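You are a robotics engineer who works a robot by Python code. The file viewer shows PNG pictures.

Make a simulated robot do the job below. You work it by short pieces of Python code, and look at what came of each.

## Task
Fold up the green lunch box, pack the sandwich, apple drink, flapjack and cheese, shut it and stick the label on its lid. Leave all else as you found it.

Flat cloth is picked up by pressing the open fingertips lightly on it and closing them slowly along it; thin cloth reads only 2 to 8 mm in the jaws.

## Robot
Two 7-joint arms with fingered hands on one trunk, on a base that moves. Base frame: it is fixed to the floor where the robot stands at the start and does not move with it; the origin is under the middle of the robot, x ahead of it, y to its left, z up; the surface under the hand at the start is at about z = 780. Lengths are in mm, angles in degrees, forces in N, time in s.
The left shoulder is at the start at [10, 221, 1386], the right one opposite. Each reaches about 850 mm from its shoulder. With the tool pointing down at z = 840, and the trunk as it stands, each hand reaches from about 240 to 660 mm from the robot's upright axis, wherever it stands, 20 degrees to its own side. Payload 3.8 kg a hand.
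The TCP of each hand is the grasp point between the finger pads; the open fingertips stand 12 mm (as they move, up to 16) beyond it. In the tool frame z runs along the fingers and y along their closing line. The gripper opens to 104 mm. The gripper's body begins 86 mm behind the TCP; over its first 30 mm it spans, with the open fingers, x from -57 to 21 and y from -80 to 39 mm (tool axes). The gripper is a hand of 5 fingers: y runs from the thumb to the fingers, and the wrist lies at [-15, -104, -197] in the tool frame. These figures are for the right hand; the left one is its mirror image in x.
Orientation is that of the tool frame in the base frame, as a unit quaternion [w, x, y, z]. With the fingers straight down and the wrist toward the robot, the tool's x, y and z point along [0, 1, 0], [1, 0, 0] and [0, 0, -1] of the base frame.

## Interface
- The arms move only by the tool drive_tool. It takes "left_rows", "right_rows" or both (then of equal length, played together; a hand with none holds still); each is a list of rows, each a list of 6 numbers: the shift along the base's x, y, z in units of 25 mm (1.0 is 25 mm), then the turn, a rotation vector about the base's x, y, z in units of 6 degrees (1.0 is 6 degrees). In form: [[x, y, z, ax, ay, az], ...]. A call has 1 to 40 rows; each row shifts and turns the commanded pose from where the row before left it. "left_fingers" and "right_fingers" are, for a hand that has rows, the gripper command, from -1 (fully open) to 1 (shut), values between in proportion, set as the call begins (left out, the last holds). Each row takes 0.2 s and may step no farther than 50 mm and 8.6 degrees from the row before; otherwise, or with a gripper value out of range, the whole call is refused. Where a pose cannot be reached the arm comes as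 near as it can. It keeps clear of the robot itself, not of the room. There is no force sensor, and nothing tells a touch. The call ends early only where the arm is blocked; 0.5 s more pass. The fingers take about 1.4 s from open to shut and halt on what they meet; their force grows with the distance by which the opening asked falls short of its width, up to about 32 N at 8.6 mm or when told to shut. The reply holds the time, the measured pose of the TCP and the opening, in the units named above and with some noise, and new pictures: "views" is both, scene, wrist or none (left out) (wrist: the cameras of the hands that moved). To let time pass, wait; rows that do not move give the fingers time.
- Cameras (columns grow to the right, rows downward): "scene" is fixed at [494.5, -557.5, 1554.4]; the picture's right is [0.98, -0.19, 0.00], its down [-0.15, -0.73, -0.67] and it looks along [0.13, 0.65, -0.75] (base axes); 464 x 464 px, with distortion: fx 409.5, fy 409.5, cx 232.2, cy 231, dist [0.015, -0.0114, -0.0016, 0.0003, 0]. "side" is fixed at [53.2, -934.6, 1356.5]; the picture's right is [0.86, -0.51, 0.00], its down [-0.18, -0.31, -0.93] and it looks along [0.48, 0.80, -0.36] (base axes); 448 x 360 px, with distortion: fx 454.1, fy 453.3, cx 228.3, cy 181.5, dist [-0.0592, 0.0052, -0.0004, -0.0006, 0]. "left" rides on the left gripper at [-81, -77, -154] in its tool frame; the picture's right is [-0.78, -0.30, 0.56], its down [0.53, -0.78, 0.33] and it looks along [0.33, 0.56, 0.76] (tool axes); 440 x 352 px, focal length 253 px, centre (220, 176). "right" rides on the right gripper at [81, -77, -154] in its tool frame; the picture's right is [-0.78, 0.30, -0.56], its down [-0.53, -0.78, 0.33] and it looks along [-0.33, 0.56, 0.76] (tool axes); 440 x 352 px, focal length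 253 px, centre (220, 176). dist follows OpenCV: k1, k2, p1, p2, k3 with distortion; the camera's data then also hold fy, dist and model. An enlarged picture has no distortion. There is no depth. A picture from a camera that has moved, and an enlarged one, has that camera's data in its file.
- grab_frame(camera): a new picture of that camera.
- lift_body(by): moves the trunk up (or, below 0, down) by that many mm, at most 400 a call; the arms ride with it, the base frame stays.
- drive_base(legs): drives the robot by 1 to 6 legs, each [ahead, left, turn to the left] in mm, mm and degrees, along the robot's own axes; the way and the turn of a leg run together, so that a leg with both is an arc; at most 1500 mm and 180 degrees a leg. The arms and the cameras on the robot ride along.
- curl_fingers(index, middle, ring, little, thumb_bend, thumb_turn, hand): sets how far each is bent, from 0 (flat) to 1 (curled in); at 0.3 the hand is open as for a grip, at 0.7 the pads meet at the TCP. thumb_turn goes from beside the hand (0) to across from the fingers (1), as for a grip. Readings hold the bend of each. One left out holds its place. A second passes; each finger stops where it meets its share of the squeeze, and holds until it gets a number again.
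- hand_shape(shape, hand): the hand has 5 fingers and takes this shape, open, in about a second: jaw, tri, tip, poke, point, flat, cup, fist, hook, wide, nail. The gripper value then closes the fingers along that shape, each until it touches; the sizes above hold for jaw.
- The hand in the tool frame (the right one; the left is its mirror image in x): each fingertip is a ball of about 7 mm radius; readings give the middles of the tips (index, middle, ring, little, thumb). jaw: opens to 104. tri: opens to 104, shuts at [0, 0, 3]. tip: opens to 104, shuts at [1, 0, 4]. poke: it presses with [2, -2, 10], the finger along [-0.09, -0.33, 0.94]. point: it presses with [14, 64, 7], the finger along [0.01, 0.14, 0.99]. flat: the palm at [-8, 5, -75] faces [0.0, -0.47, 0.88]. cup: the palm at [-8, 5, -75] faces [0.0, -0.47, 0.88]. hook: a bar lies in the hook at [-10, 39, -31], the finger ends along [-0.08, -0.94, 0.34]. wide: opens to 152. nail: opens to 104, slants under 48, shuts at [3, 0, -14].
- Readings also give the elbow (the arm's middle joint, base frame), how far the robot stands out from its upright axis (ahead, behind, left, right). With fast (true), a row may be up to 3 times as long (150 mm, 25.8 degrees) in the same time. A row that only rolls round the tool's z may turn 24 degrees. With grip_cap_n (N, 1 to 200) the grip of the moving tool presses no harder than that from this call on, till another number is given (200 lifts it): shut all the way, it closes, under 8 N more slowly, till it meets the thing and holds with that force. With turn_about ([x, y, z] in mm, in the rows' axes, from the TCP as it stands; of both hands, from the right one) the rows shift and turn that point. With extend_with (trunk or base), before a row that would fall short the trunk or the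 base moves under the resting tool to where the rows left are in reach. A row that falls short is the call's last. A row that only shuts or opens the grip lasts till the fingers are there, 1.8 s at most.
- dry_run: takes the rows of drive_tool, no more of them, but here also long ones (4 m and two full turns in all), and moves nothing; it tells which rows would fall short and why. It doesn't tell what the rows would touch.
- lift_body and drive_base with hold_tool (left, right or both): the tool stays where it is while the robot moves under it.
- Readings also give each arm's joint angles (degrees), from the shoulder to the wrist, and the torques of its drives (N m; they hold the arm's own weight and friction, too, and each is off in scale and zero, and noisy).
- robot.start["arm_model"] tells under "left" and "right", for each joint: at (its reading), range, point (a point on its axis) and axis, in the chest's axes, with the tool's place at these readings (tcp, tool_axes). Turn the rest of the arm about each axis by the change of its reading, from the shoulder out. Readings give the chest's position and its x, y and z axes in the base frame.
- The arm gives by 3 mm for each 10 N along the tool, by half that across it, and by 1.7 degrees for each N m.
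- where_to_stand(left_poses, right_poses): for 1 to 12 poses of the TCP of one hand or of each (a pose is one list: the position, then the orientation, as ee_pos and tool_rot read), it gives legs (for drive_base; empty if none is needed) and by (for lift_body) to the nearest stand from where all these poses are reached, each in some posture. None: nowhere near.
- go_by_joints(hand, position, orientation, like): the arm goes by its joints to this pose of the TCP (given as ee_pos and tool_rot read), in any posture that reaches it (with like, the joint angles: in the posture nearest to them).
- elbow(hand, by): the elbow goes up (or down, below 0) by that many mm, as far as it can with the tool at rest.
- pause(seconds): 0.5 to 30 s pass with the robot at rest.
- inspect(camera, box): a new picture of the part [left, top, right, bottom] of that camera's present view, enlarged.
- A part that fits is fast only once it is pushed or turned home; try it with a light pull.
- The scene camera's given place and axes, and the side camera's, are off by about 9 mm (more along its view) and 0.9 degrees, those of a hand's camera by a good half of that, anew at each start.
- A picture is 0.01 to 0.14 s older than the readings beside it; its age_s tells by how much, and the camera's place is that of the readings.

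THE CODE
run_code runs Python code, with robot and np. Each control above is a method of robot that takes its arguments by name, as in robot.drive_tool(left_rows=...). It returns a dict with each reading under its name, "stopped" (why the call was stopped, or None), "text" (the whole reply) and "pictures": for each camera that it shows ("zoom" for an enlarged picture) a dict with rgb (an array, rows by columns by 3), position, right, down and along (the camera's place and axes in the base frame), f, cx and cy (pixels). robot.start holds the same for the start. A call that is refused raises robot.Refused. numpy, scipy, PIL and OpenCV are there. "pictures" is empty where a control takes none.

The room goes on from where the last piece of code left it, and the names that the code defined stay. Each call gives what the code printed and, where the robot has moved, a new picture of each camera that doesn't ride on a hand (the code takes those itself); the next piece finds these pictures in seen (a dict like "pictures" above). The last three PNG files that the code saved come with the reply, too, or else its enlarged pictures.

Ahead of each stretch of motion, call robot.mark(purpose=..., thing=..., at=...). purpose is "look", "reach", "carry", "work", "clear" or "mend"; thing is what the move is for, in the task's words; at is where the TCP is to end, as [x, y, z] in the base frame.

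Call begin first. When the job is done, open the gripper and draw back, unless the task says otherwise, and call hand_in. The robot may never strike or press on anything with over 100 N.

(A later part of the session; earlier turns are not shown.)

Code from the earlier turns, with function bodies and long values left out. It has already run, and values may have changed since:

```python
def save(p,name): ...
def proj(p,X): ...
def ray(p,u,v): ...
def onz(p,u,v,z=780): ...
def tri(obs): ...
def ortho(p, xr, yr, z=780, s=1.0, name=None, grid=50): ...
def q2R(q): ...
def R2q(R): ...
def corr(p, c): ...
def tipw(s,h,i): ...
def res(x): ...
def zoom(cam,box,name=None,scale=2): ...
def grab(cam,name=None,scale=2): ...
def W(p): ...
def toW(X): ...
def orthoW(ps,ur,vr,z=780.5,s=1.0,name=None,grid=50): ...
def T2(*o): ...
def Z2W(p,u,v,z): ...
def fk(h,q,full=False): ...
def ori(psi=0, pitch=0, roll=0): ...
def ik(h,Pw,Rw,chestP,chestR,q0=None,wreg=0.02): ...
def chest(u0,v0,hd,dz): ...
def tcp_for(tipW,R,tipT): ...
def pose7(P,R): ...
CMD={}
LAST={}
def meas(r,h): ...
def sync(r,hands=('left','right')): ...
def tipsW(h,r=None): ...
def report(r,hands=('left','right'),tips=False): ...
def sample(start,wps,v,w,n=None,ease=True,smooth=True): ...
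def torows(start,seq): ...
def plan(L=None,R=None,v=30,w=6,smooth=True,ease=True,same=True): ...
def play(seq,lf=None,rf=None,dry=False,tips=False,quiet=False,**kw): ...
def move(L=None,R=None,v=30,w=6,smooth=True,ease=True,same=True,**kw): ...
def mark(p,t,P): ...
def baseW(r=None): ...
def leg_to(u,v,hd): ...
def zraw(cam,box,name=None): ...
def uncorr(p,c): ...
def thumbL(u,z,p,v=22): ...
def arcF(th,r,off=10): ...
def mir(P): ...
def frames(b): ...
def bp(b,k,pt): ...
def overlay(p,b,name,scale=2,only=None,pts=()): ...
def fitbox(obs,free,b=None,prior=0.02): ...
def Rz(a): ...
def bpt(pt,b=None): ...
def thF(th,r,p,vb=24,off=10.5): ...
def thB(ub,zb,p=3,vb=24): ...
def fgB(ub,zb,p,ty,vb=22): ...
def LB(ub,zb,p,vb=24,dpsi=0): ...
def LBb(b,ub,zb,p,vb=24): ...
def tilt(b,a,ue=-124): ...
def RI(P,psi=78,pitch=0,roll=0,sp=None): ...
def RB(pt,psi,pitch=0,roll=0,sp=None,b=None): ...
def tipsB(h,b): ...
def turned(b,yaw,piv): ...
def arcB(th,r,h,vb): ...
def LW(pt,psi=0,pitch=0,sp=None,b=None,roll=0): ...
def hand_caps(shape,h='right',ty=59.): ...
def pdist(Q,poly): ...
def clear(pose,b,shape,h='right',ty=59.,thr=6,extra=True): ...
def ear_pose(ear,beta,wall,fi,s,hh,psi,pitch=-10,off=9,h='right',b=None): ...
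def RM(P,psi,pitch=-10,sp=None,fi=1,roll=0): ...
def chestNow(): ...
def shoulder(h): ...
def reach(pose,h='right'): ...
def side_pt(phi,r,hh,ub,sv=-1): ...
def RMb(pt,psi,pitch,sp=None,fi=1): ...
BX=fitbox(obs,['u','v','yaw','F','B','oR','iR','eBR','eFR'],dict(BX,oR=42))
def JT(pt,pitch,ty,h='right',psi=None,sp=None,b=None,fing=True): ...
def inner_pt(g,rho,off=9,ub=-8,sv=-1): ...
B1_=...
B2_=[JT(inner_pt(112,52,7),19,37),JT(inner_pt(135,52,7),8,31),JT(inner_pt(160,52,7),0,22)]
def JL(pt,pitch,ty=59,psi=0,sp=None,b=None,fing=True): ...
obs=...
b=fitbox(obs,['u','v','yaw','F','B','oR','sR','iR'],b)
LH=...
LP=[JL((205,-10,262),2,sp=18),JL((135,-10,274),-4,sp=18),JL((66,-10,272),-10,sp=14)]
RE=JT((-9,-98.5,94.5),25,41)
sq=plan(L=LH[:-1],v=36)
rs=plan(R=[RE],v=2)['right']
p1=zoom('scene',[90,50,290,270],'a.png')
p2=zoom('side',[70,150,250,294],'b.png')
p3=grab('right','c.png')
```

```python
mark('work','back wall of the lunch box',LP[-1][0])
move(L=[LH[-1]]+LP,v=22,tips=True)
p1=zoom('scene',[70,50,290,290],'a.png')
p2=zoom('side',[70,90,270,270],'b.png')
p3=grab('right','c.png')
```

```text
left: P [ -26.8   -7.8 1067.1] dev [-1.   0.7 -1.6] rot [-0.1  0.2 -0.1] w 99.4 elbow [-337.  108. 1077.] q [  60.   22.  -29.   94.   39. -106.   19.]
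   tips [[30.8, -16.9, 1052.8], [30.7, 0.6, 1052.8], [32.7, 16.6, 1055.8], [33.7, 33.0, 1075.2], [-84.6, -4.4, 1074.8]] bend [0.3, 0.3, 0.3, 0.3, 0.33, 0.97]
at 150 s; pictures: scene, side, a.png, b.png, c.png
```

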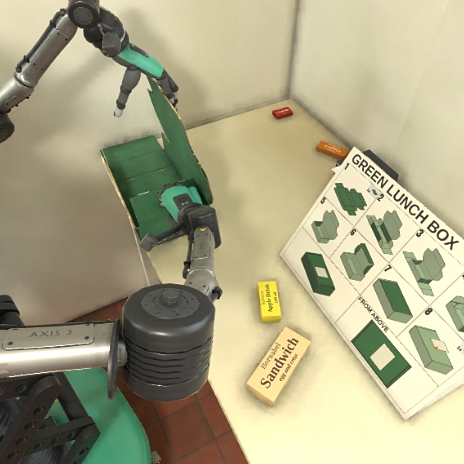

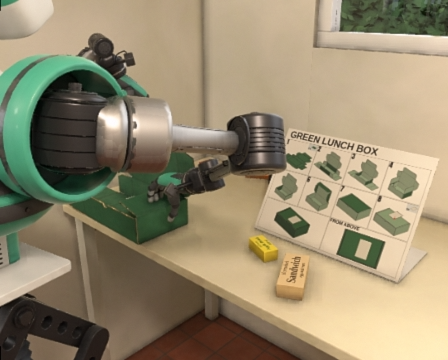

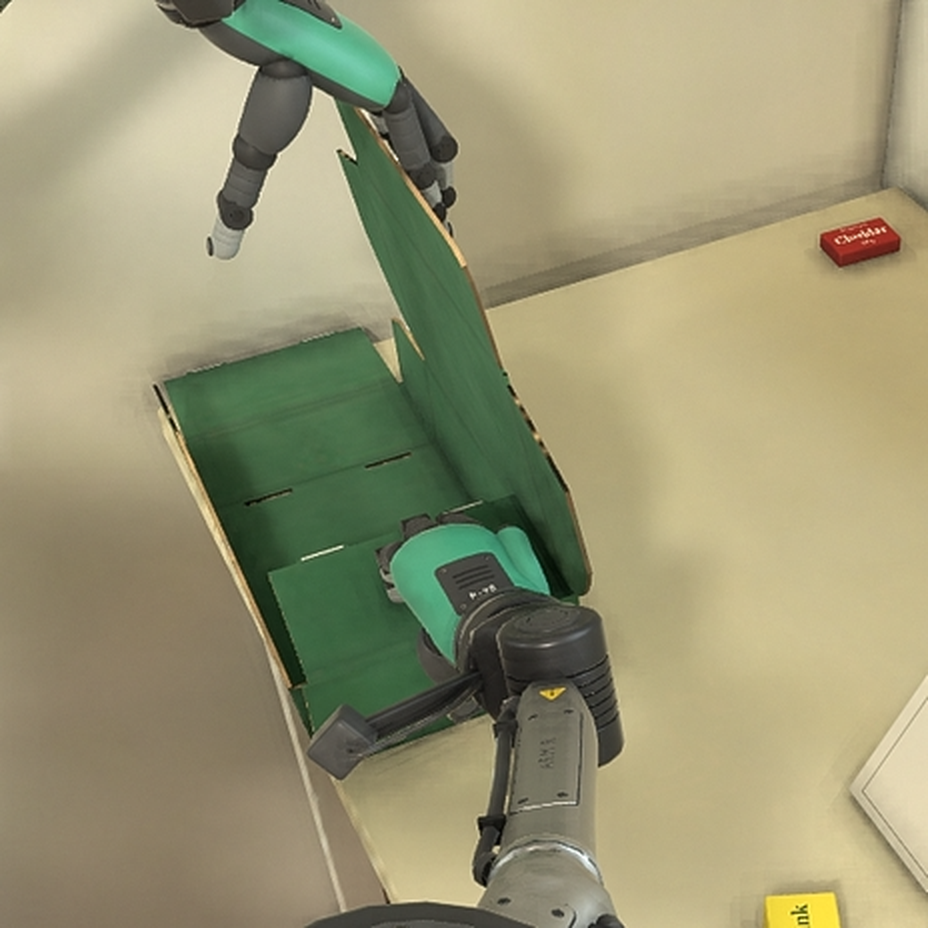

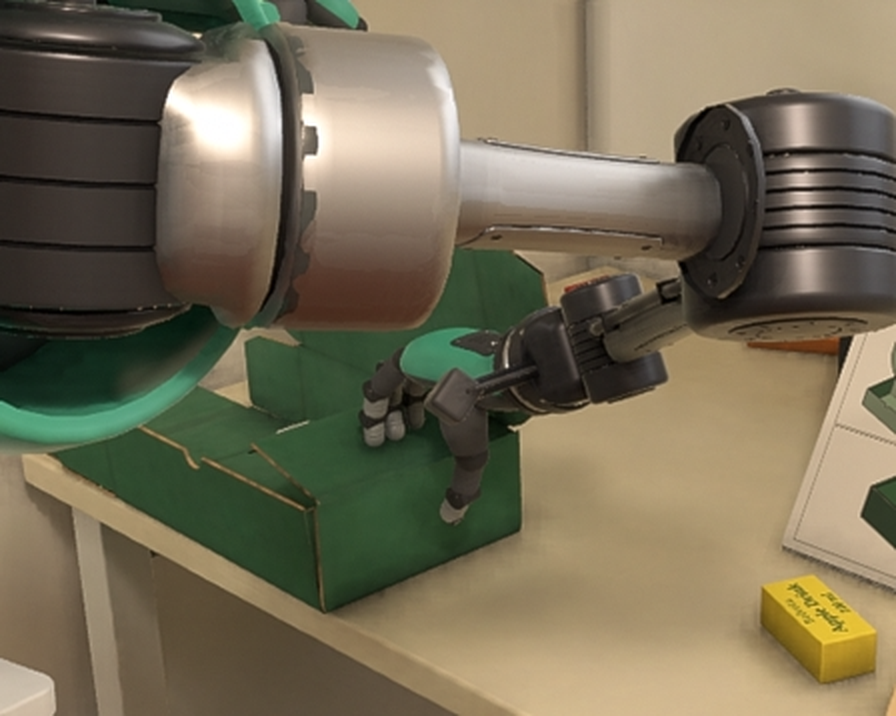

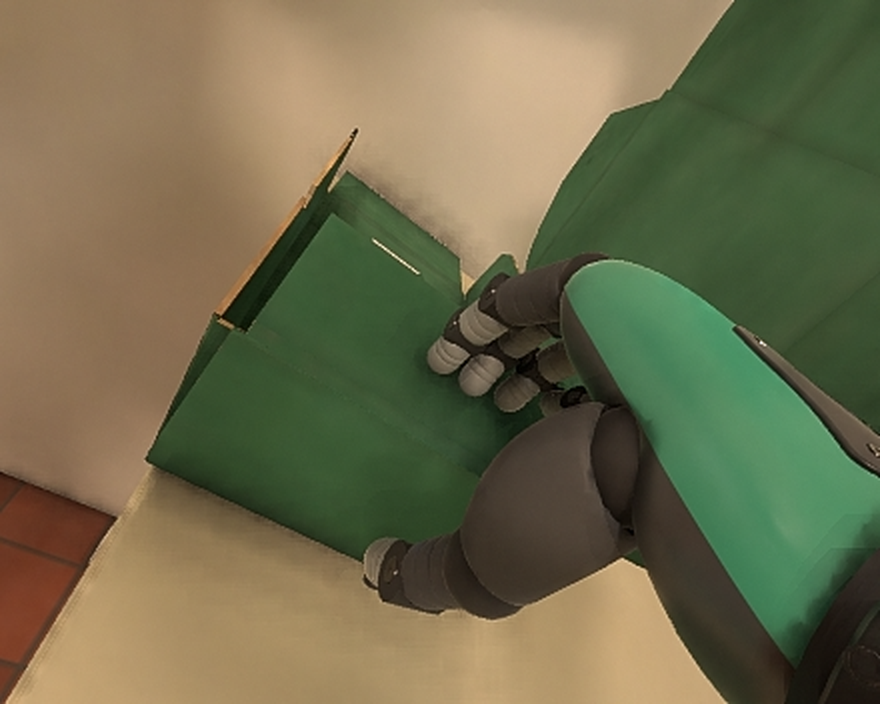

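```python
b=dict(BX,F=85,B=90,lid=9,oR=90,sR=30,iR=48)
obs=[(p1,'iR',(-81,-294,-3),268,573),(p1,'iR',(81,-294,-3),515,495),(p1,'oR',(-87,-211,-3),301,688),(p1,'F',(-165,-131,-1.5),290,687),
(p1,'floor',(28,127,0),366,466),(p1,'floor',(63,127,0),410,454),(p1,'floor',(-63,127,0),245,503),(p1,'floor',(-28,127,0),291,490),(p1,'dL',(304,191,0),337,151),
(p2,'oR',(-87,-211,-3),315,505),(p2,'oR',(-87,-134,-3),325,613),(p2,'oR',(87,-134,-3),521,530),(p2,'B',(163,-131,-3),520,430),(p2,'eBL',(147,212,0),246,345),(p2,'F',(-165,-131,-1.5),307,508),(p2,'iR',(-81,-294,-3),253,446),
(p3,'iR',(-81,-294,-3),331,213),(p3,'oR',(-87,-211,-3),232,329),(p3,'oR',(-87,-134,-3),145,461),(p3,'F',(-165,-131,-1.5),216,316),(p3,'dL',(304,191,0),611,113),(p3,'lid',(328,122,0),667,92)]
b=fitbox(obs,['u','v','yaw','F','B','oR','sR','iR','lid'],b)
overlay(p1,b,'a.png'); overlay(p2,b,'b.png')
print(tipsB('right',b))
for s in B1_+B2_: print(np.round(s[0]))
```

```text
{'u': -32.1, 'v': 5.5, 'yaw': -2.1, 'F': 85.7, 'B': 89.0, 'oR': 92.6, 'sR': 10.9, 'iR': 67.6, 'lid': 10.5} res [-0.1  1.   0.4 -0.2  1.4 -1.   1.3  0.7 -0.5  0.4  0.1 -0.9  0.2  0.5  0.8 -0.6  1.1 -1.2 -0.4  1.9  0.4  0.9  0.4  0.7 -1.6  2.1 -1.3 -2.7 -1.1  1.3 -1.1
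 -1.2 -1.1  0.   0.4  0.4 -1.2  1.4  0.2  0.4 -0.3  0.7 -5.3  5. ]
[[ -13.6 -100.7   94.6]
 [   2.7 -102.    94.8]
 [  20.  -103.2   97.4]
 [  34.3 -107.6  109.4]
 [  -8.7 -174.7   60. ]]
[ -68. -256.  881.]
[ -69. -222.  898.]
[ -69. -185.  887.]
[ -69. -169.  870.]
[ -69. -164.  853.]
[ -69. -164.  841.]
[ -69. -167.  829.]
[ -69. -175.  817.]
at 150 s; pictures: a.png, b.png
```

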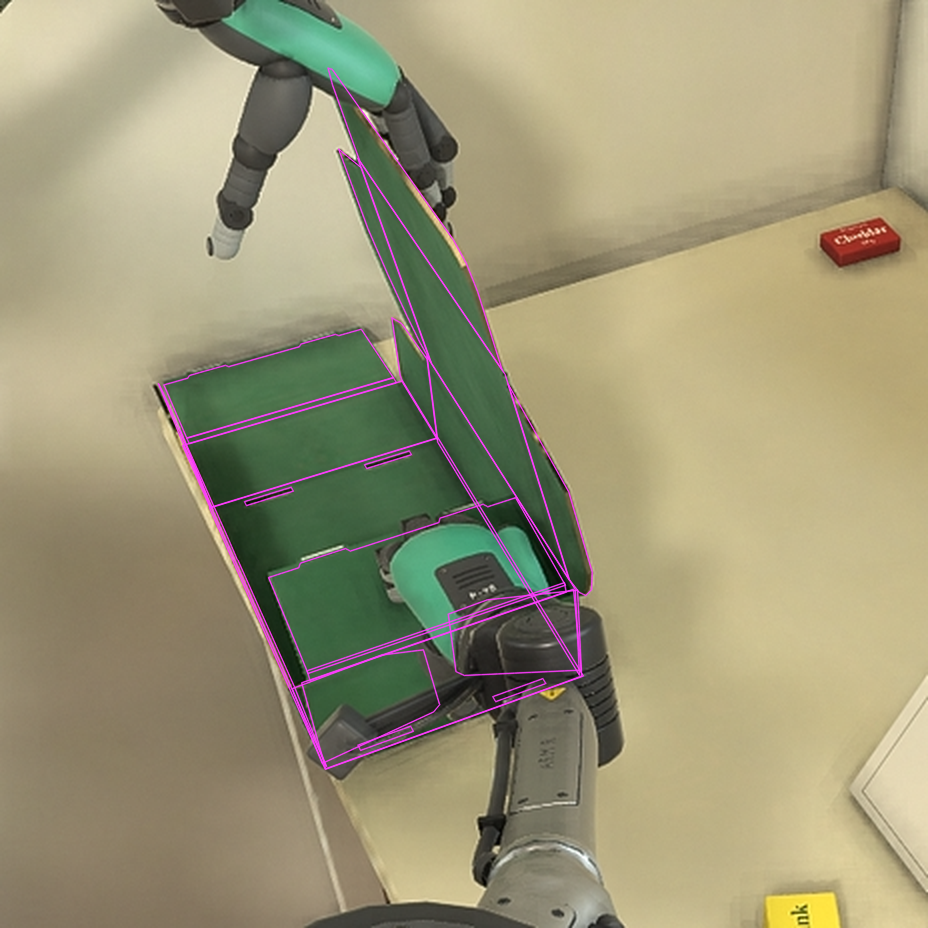

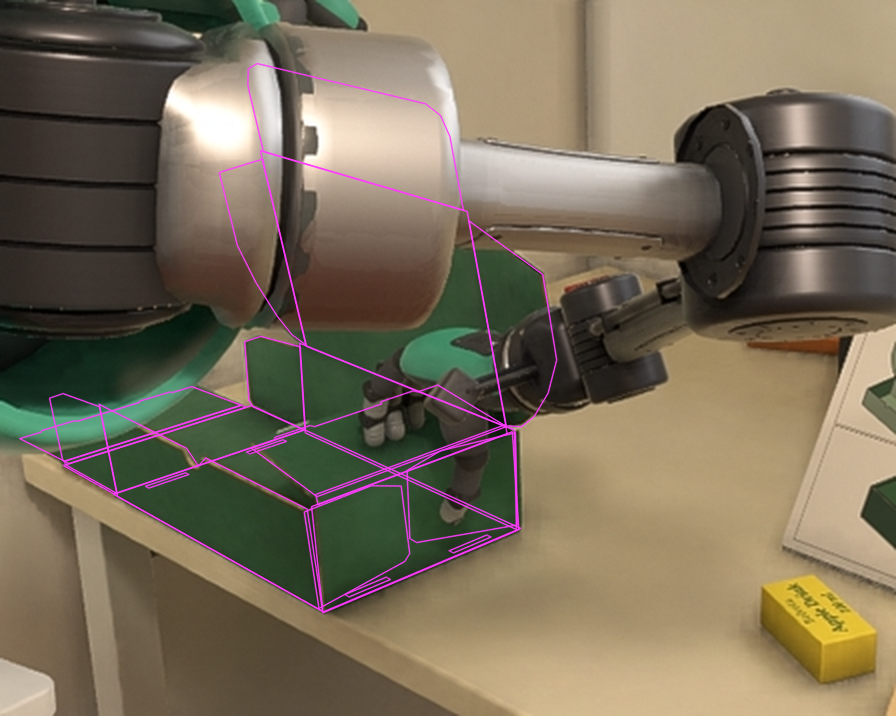

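```python
BX.update(b); BX.update(eFR=91,eBR=91)
RR=[JT((-11,-98,91),22,26.5),JT((-11,-94,80),19,26.5),JT((-11,-91.5,66),14,26.5),JT((-11,-92.5,46),8,26.5)]
for s,(sr,ir) in zip(RR,((30,58),(40,62),(50,72),(60,85))):
    print(np.round(s[0]), np.round(Rz(-BX['yaw'])@(s[0]+s[1]@np.array([0,-26.5,2.5])-bpt((0,0,0)))), clear(s,dict(BX,oR=90,sR=sr,iR=ir),'jaw','right',26.5,thr=10))
r=play(plan(R=RR,v=9,w=3),dry=True)
```

```text
[ -48. -118.  867.] [ -11. -148.   73.] i/iR:-0.7 m/iR:-0.7 r/iR:3.0 t/eFR:9.8 t/oR:3.7 t/sR:4.6
[ -48. -114.  858.] [ -11. -145.   64.] i/iR:-2.5 m/iR:-2.5 r/iR:0.9 t/eFR:5.0 t/oR:0.6 t/sR:7.3
[ -47. -112.  846.] [ -11. -143.   55.] i/iR:-1.3 m/iR:-1.3 r/iR:1.5 t/eFR:3.7 t/oR:-0.7
[ -47. -113.  829.] [ -11. -145.   40.] i/iR:1.0 m/iR:1.0 r/iR:2.9 t/eFR:5.6 t/oR:1.2
9 rows; every row is in reach
at 150 s; pictures: scene, side
```

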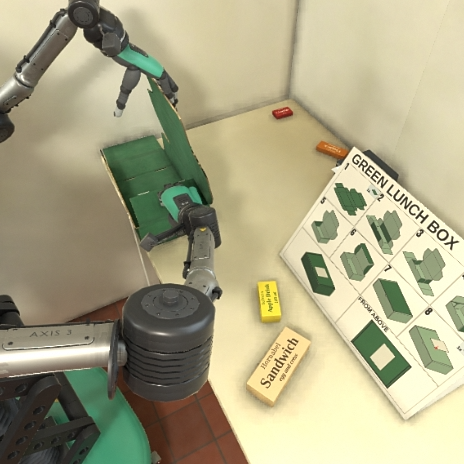

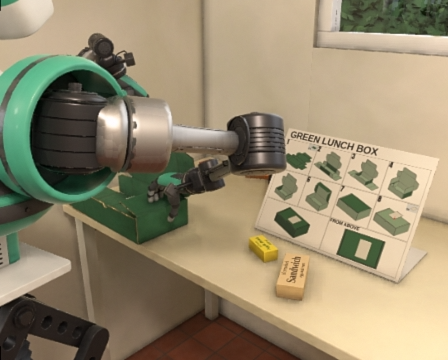

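```python
RR[0]=RR[0]+(17,)
mark('work','right inner wall of the lunch box',RR[-1][0])
move(R=RR,v=8,w=3.5,ease=False,rf=0.25,tips=True)
p1=zoom('scene',[80,130,250,300],'a.png')
p2=zoom('side',[70,150,230,278],'b.png')
p3=grab('right','c.png')
print(tipsB('right',BX))
```

```text
right: P [ -45.5 -111.8  829.2] dev [2.  1.5 0.4] rot [-0.2  0.   0.1] w 40.2 elbow [-168. -472. 1206.] q [  97.   17. -131.   76.  -16.   18.  106.]
   tips [[-50.6, -81.2, 828.3], [-32.8, -82.3, 828.5], [-17.1, -86.3, 832.6], [-2.2, -85.9, 845.0], [-46.6, -139.9, 822.5]] bend [0.52, 0.52, 0.55, 0.55, 0.56, 1.0]
[[ -15.4  -87.4   45.3]
 [   2.5  -87.8   45.5]
 [  18.4  -91.2   49.6]
 [  33.3  -90.3   62. ]
 [  -9.1 -145.8   39.5]]
at 152 s; pictures: scene, side, a.png, b.png, c.png
```

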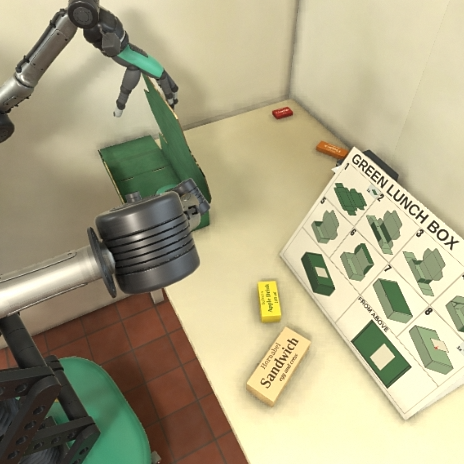

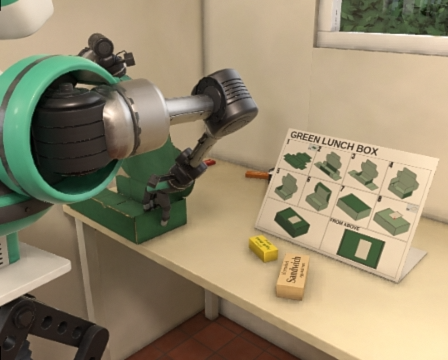

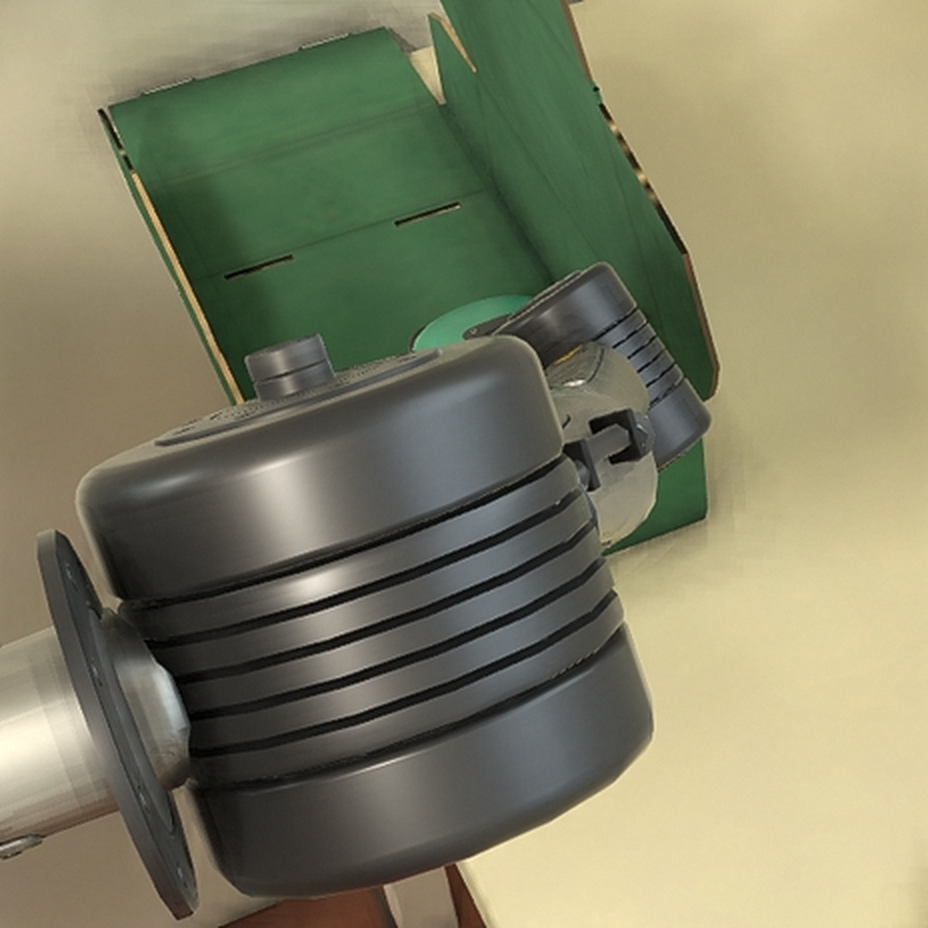

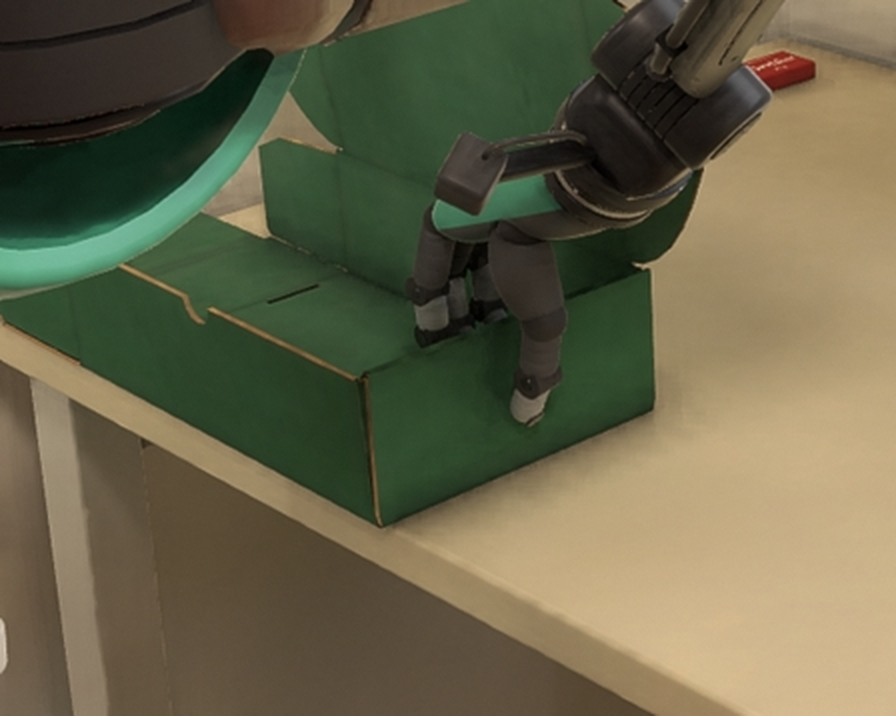

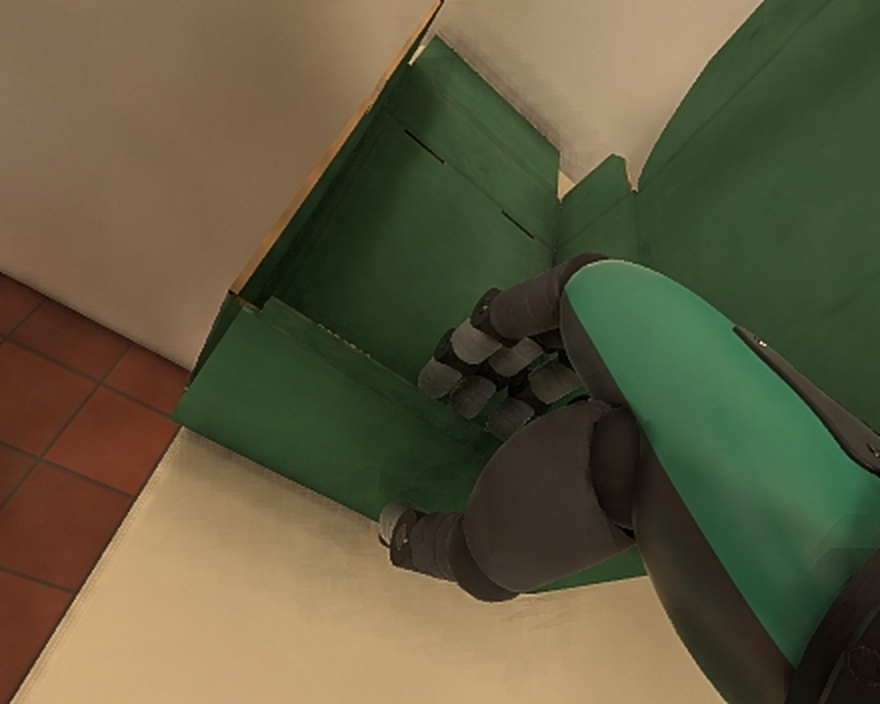

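```python
b=dict(BX,sR=70,iR=70)
obs=[(p1,'floor',(28,127,0),395,223),(p1,'floor',(63,127,0),459,205),(p1,'floor',(-63,127,0),225,277),(p1,'floor',(-28,127,0),292,257),(p1,'oR',(87,-134,-3),707,521),
(p2,'oR',(-87,-211,-3),368,379),(p2,'oR',(-87,-134,-3),381,527),(p2,'oR',(87,-134,-3),654,410),(p2,'oR',(87,-211,-3),650,270),(p2,'eBL',(147,212,0),260,147),(p2,'F',(-165,-131,-1.5),358,380),(p2,'floor',(28,127,0),268,302),(p2,'floor',(63,127,0),318,286),
(p3,'oR',(-87,-211,-3),243,305),(p3,'oR',(-87,-134,-3),172,417),(p3,'F',(-165,-131,-1.5),231,291),(p3,'floor',(-63,127,0),404,130),(p3,'floor',(-28,127,0),444,163),(p3,'floor',(28,127,0),502,210),(p3,'floor',(63,127,0),534,238)]
b=fitbox(obs,['u','v','yaw','F','B','oR'],b)
overlay(p3,b,'a.png'); overlay(p2,b,'b.png')
print(tipsB('right',b))
p4=grab('left','c.png')
```

```text
{'u': -35.9, 'v': 8.0, 'yaw': -1.4, 'F': 87.3, 'B': 89.7, 'oR': 91.5} res [ 0.6  0.3 -0.  -0.7  1.1 -0.   0.6 -0.5  0.1 -0.6 -0.3  0.3  0.2  0.8  0.5  0.  -1.1  1.3 -0.2 -0.5 -0.7  0.1 -0.5  0.2  0.3 -0.8  0.   0.8 -1.4  1.5  0.5
  0.2  1.  -0.3  0.1 -0.8 -0.7 -0.5 -0.1 -1. ]
[[ -12.6  -89.6   45.3]
 [   5.3  -90.2   45.5]
 [  21.1  -93.8   49.6]
 [  36.   -93.1   62. ]
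 [  -7.1 -148.1   39.5]]
at 152 s; pictures: a.png, b.png, c.png
```

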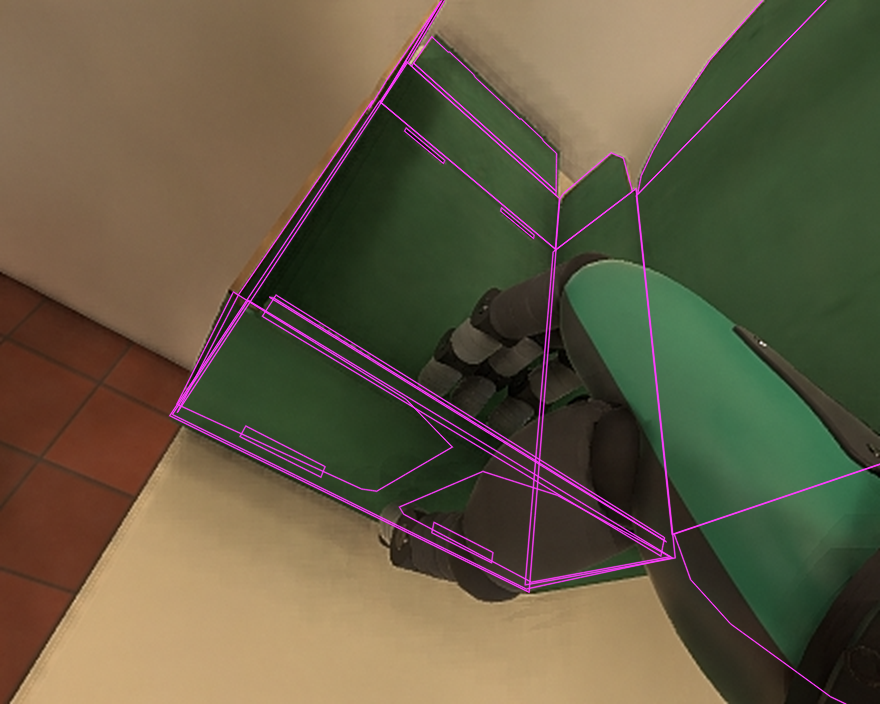

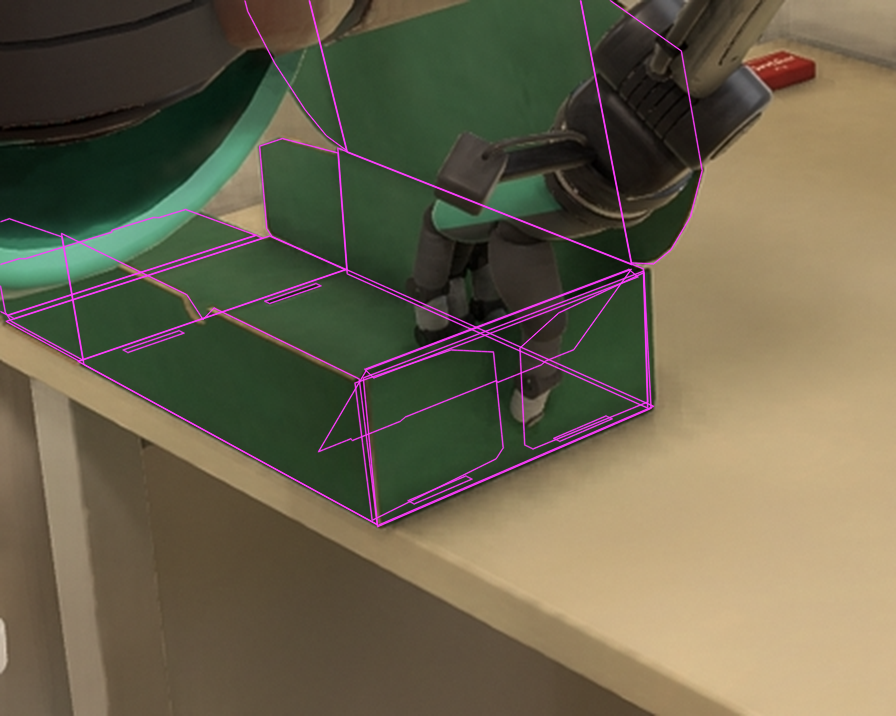

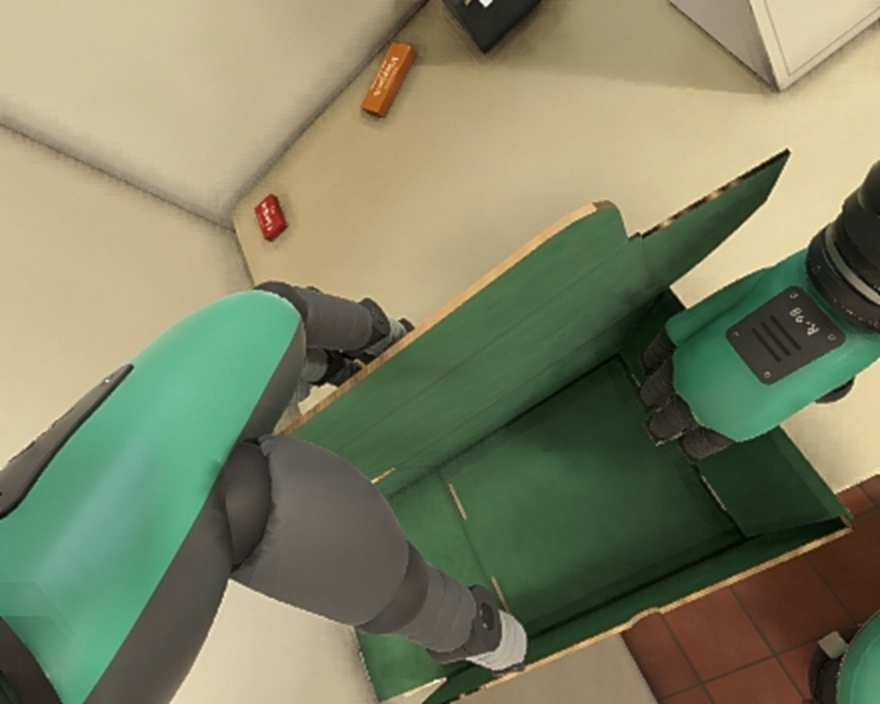

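```python
BX.update(b)
RP=LW((-9,-134,34),90,6)
play(plan(R=[RP],v=6,ease=False),dry=True)
mark('work','right inner wall of the lunch box',RP[0])
sq=plan(R=[RP],v=6,ease=False); sq['right']+=[sq['right'][-1]]*2
r=play(sq,rf=1,tips=True,grip_cap_n=200)
print(r['text'][:600])
p1=zoom('left',[300,130,440,290],'a.png')
p2=zoom('side',[110,160,210,240],'b.png')
p3=zoom('right',[60,110,280,290],'c.png')
print(tipsB('right',BX))
```

```text
3 rows; every row is in reach
right: P [ -48.3 -126.3  815.6] dev [-0.1 -0.5 -0.9] rot [-0.3 -0.1  0.2] w 27.0 elbow [-168. -472. 1206.] q [  98.   16. -133.   77.  -17.   18.  106.]
   tips [[-53.7, -105.7, 814.3], [-38.2, -104.4, 814.5], [-21.3, -104.8, 817.9], [-4.6, -107.6, 829.2], [-49.4, -140.4, 812.6]] bend [0.6, 0.59, 0.59, 0.62, 0.62, 1.0]
clock: 154.5
left_ee_pos: [460.1, 229.1, 1067.1]
left_tool_rot: [-0.053, 0.607, 0.79, -0.07]
left_width: 101.3
left_shape: jaw
left_bend: [0.37, 0.3, 0.3, 0.3, 0.3, 0.97]
left_fingertips: [[-5.7, 48.6, 5.1], [10.7, 58.8, 4.0], [26.8, 59.6, 0.7], [43.2, 56.5, -18.5], [0.1, -59.9, 2.3]]
left_joint angles: [60.4, 21.6, -28.6, 93.8, 39.2, -106.3, 19.0]
left_joint torques: [12.36, -0.17, 3.96, 3.31, -0.07, 0.38, -0.05]
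left_elbow: [130.5, 247.0, 1078.4]
right_ee_pos: [474.2, 109.3, 815.6]
right_tool_rot: [-0.006, -0.139, 0.989, 0.049]
right_width: 27.0
right_shape: jaw
right_bend: [0.6, 0.59, 0.59,
[[ -15.  -114.1   31.3]
 [   0.4 -112.4   31.5]
 [  17.3 -112.5   34.9]
 [  34.1 -114.8   46.2]
 [  -9.9 -148.7   29.6]]
at 154 s; pictures: scene, side, a.png, b.png, c.png
```

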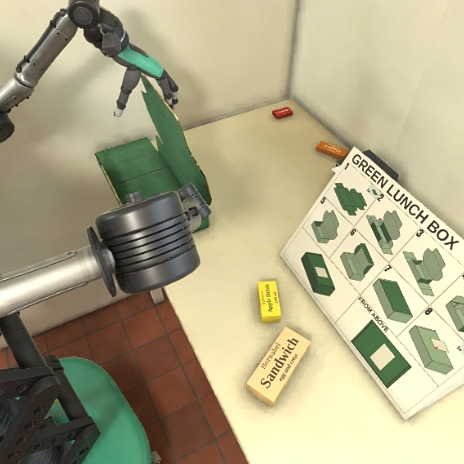

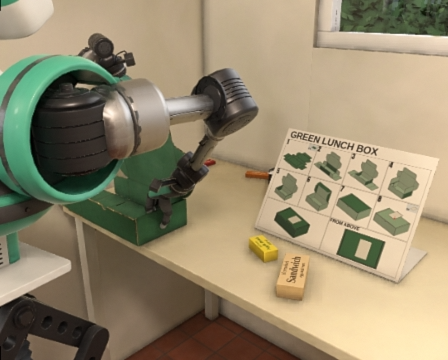

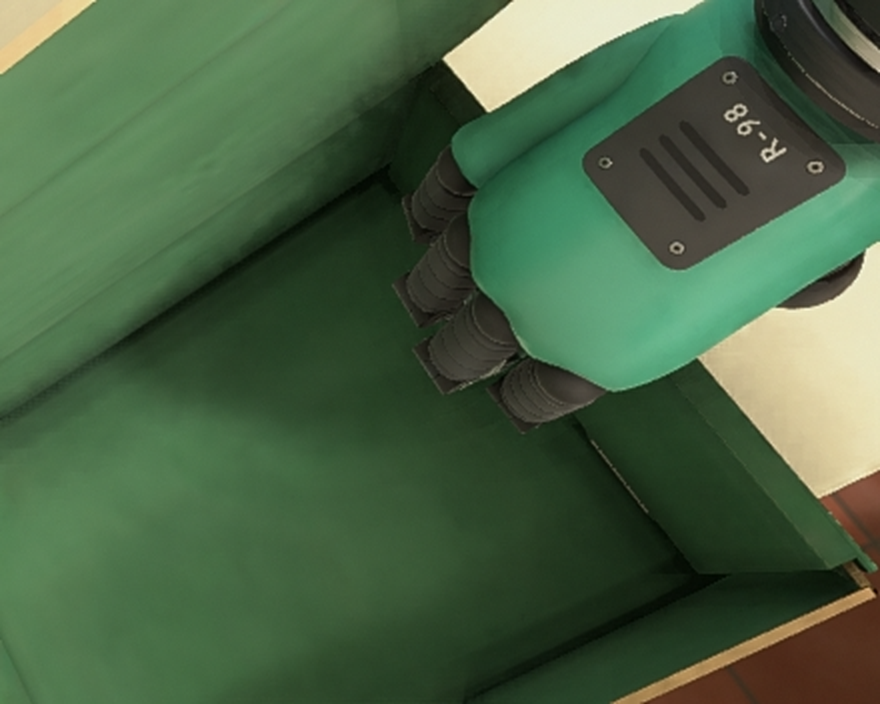

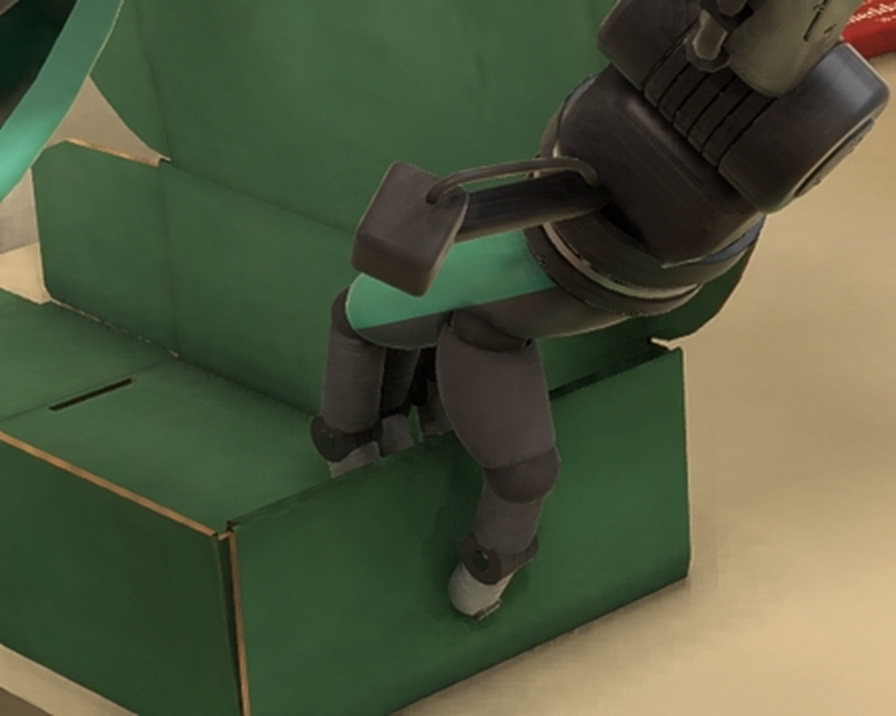

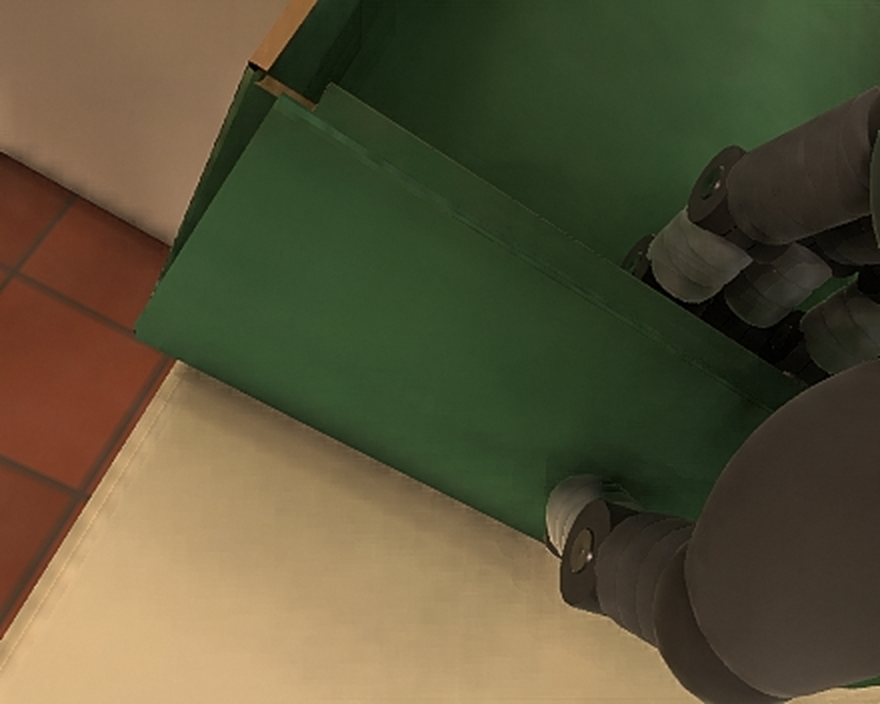

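```python
print(r['text'][600:])
r2=robot.grab_frame(camera='left'); print([k for k in r2]); print(r2['text'][:400])
b=dict(BX,sR=90,iR=73)
obs=[(p1,'iR',(-81,-294,-3),697,574),(p1,'iR',(-82,-218,-3),828,569),(p1,'iR',(-60,-297,-3),646,513),(p1,'iR',(-31,-297,-3),591,440),(p1,'F',(-165,-131,-1.5),872,592),(p1,'oR',(-87,-211,-3),877,568),(p1,'B',(166,-131,0),438,62),
(p2,'oR',(-87,-211,-3),232,533),(p2,'oR',(87,-134,-3),690,577),(p2,'oR',(87,-211,-3),682,349),(p2,'F',(-165,-131,-1.5),216,535),(p2,'floor',(28,127,0),51,409),(p2,'floor',(63,127,0),131,381),
(p3,'oR',(-87,-211,-3),279,95),(p3,'oR',(-87,-134,-3),135,333),(p3,'F',(-165,-131,-1.5),253,66),(p3,'sR',(-82,-218,-3),328,83)]
b=fitbox(obs,['u','v','yaw','F','B','oR','sR','iR'],b)
overlay(p1,b,'a.png'); overlay(p3,b,'c.png')
print(tipsB('right',b))
```

```text
0.62, 0.62, 1.0]
right_fingertips: [[5.8, 20.2, 3.3], [-9.6, 21.9, 3.3], [-26.5, 22.1, -0.1], [-43.3, 20.8, -11.5], [0.8, -14.4, 1.6]]
right_joint angles: [97.5, 16.5, -132.9, 76.7, -16.7, 18.4, 105.7]
right_joint torques: [16.81, 0.48, 6.1, -1.62, 0.37, -0.3, 0.03]
right_elbow: [462.2, -256.8, 1206.1]
right joints allow a turn about the tool's z of: [180.0, -60.0]
trunk travel left (down, up): [-286.0, 170.0]
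robot x, y, heading: [46.1, -161.4, 29.1]
stands out: [639.0, 360.0, 390.0, 362.0]
chest position: [36.8, -166.1, 1213.9]
chest axes: [[0.8716, 0.4838, -0.0784], [-0.4853, 0.8743, 0.0], [0.0685, 0.038, 0.9969]]
['stopped', 'text', 'taken', 'pictures']
taken
{'u': -43.4, 'v': 0.9, 'yaw': -0.3, 'F': 87.2, 'B': 91.4, 'oR': 90.6, 'sR': 46.6, 'iR': 113.9} res [ 0.5  0.4 -0.5 -1.8  0.6  0.7 -1.3 -1.3 -1.  -1.5 -1.9 -1.2 -1.5  1.2  0.4  0.8 -0.4  0.6 -0.7  2.7 -0.8  0.2  0.1  0.1  0.9 -0.4 -2.2  0.9 -3.4  0.7 -1.2
 -0.6  0.9 -1.5]
[[  -9.7 -106.7   31.3]
 [   5.7 -105.2   31.5]
 [  22.6 -105.6   34.9]
 [  39.3 -108.3   46.2]
 [  -5.2 -141.3   29.6]]
at 154 s; pictures: a.png, c.png
```

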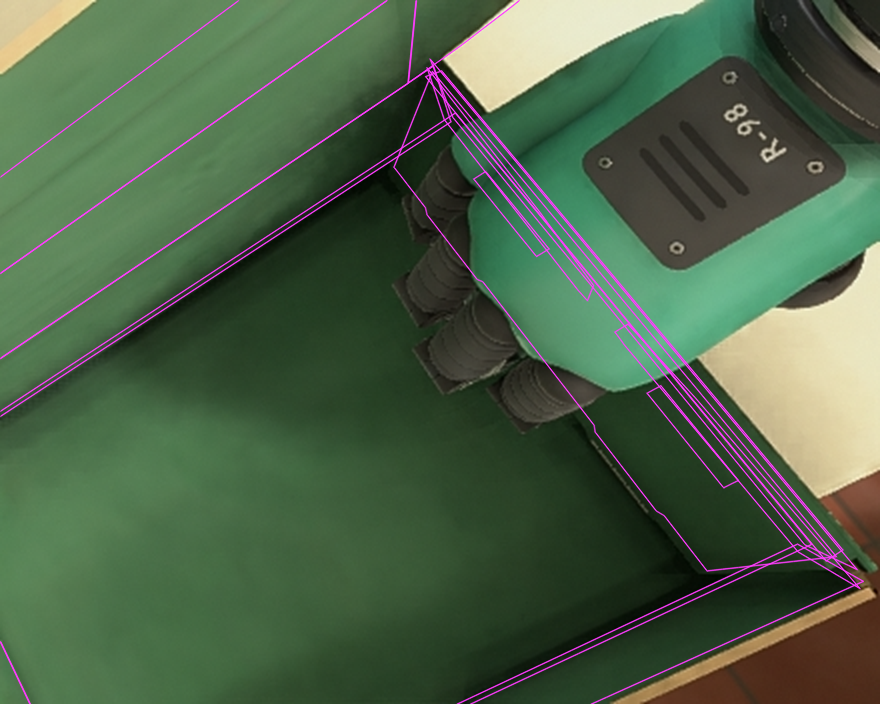

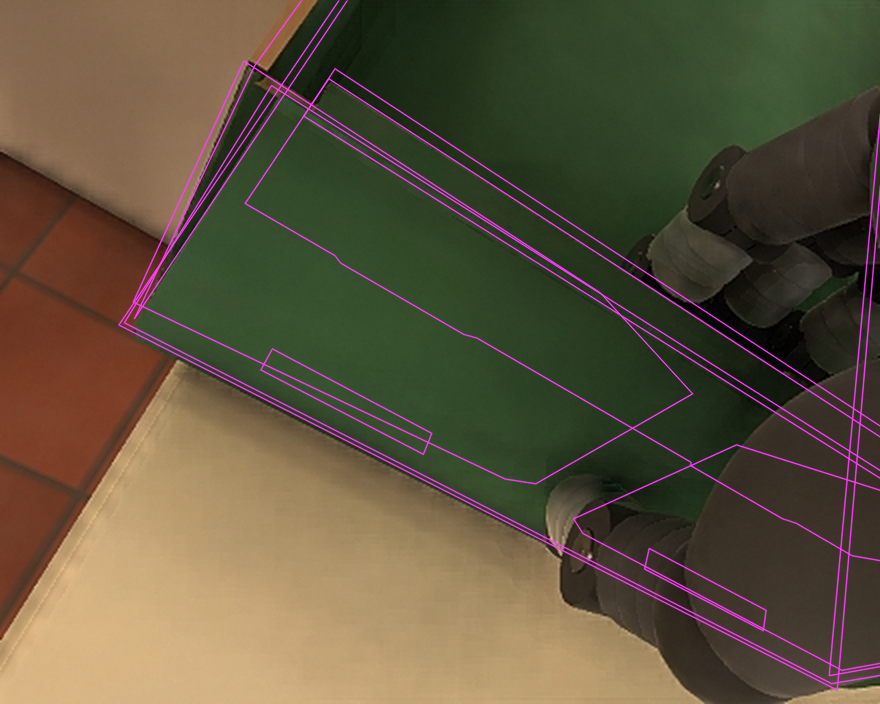

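```python
BX.update(b); BX.update(sR=80,iR=81)
r=play({'right':[CMD['right']]*3},rf=1,tips=True)
print(LAST['right_fingertips'])
for pit in (-10,-20,-30):
    s=LW((-5,-128,26),90,pit); print(pit,round(reach(s,'right')),clear(s,BX,'jaw','right',17,thr=10)); play(plan(R=[s],v=6,w=5),dry=True)
```

```text
right: P [ -48.  -126.4  815.8] dev [ 0.2 -0.6 -0.7] rot [-0.3 -0.1  0.2] w 22.4 elbow [-168. -472. 1206.] q [  98.   17. -133.   77.  -17.   19.  106.]
   tips [[-52.3, -107.0, 813.5], [-36.5, -106.9, 814.0], [-20.6, -106.0, 817.5], [-4.6, -110.5, 829.8], [-47.6, -139.4, 812.5]] bend [0.61, 0.6, 0.6, 0.63, 0.64, 1.0]
[[4.7, 18.9, 4.2], [-11.1, 19.4, 3.8], [-27.0, 21.0, 0.4], [-43.1, 18.1, -12.2], [-0.7, -13.3, 2.0]]
-10 515 i/iR:-7.5 i/eFR:8.8 m/iR:-7.5 m/eBR:8.7 r/iR:-7.5 r/eBR:9.7 l/iR:-4.0 t/eFR:5.9 t/eBR:9.2 t/oR:1.5 wrist/dR:3.3
5 rows; every row is in reach
-20 536 i/iR:-7.5 i/floor:8.9 i/eFR:7.4 m/iR:-7.5 m/floor:8.9 m/eBR:7.4 r/iR:-7.5 r/eBR:9.0 l/iR:-3.2 t/eFR:5.5 t/eBR:8.9 t/oR:1.1 wrist/lid:9.4 wrist/dR:1.0
7 rows; every row is in reach
-30 563 i/iR:-7.2 i/floor:6.5 i/eFR:5.6 i/oR:9.8 i/table:9.5 m/iR:-7.2 m/floor:6.5 m/eBR:5.6 m/oR:9.8 m/table:9.5 r/iR:-7.5 r/floor:9.9 r/eBR:7.9 l/iR:-3.1 t/eFR:3.7 t/eBR:6.5 t/oR:-0.8 t/sR:2.4 t/iR:8.1 wrist/lid:-2.6 wrist/dR:-0.8 wrist/T:-12.9
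9 rows; every row is in reach
at 156 s; pictures: scene, side
```

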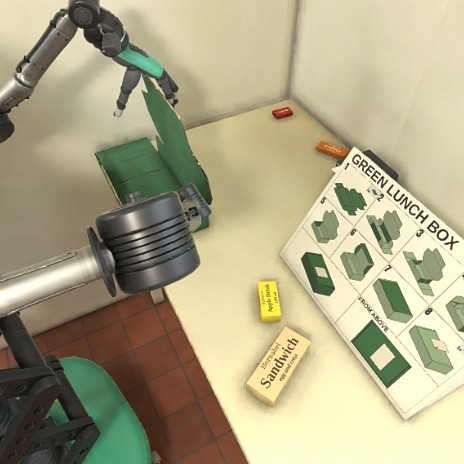

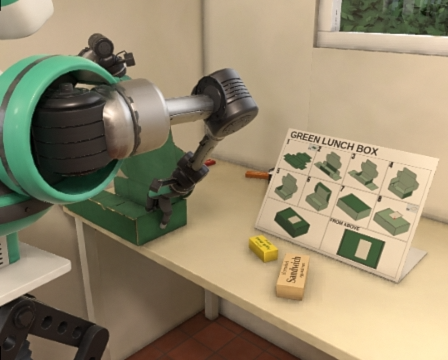

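```python
p1=zoom('left',[300,130,440,290],'a.png')
p2=zoom('side',[110,170,210,250],'b.png')
p3=zoom('right',[60,110,280,290],'c.png')
```

```text
at 156 s; pictures: a.png, b.png, c.png
```

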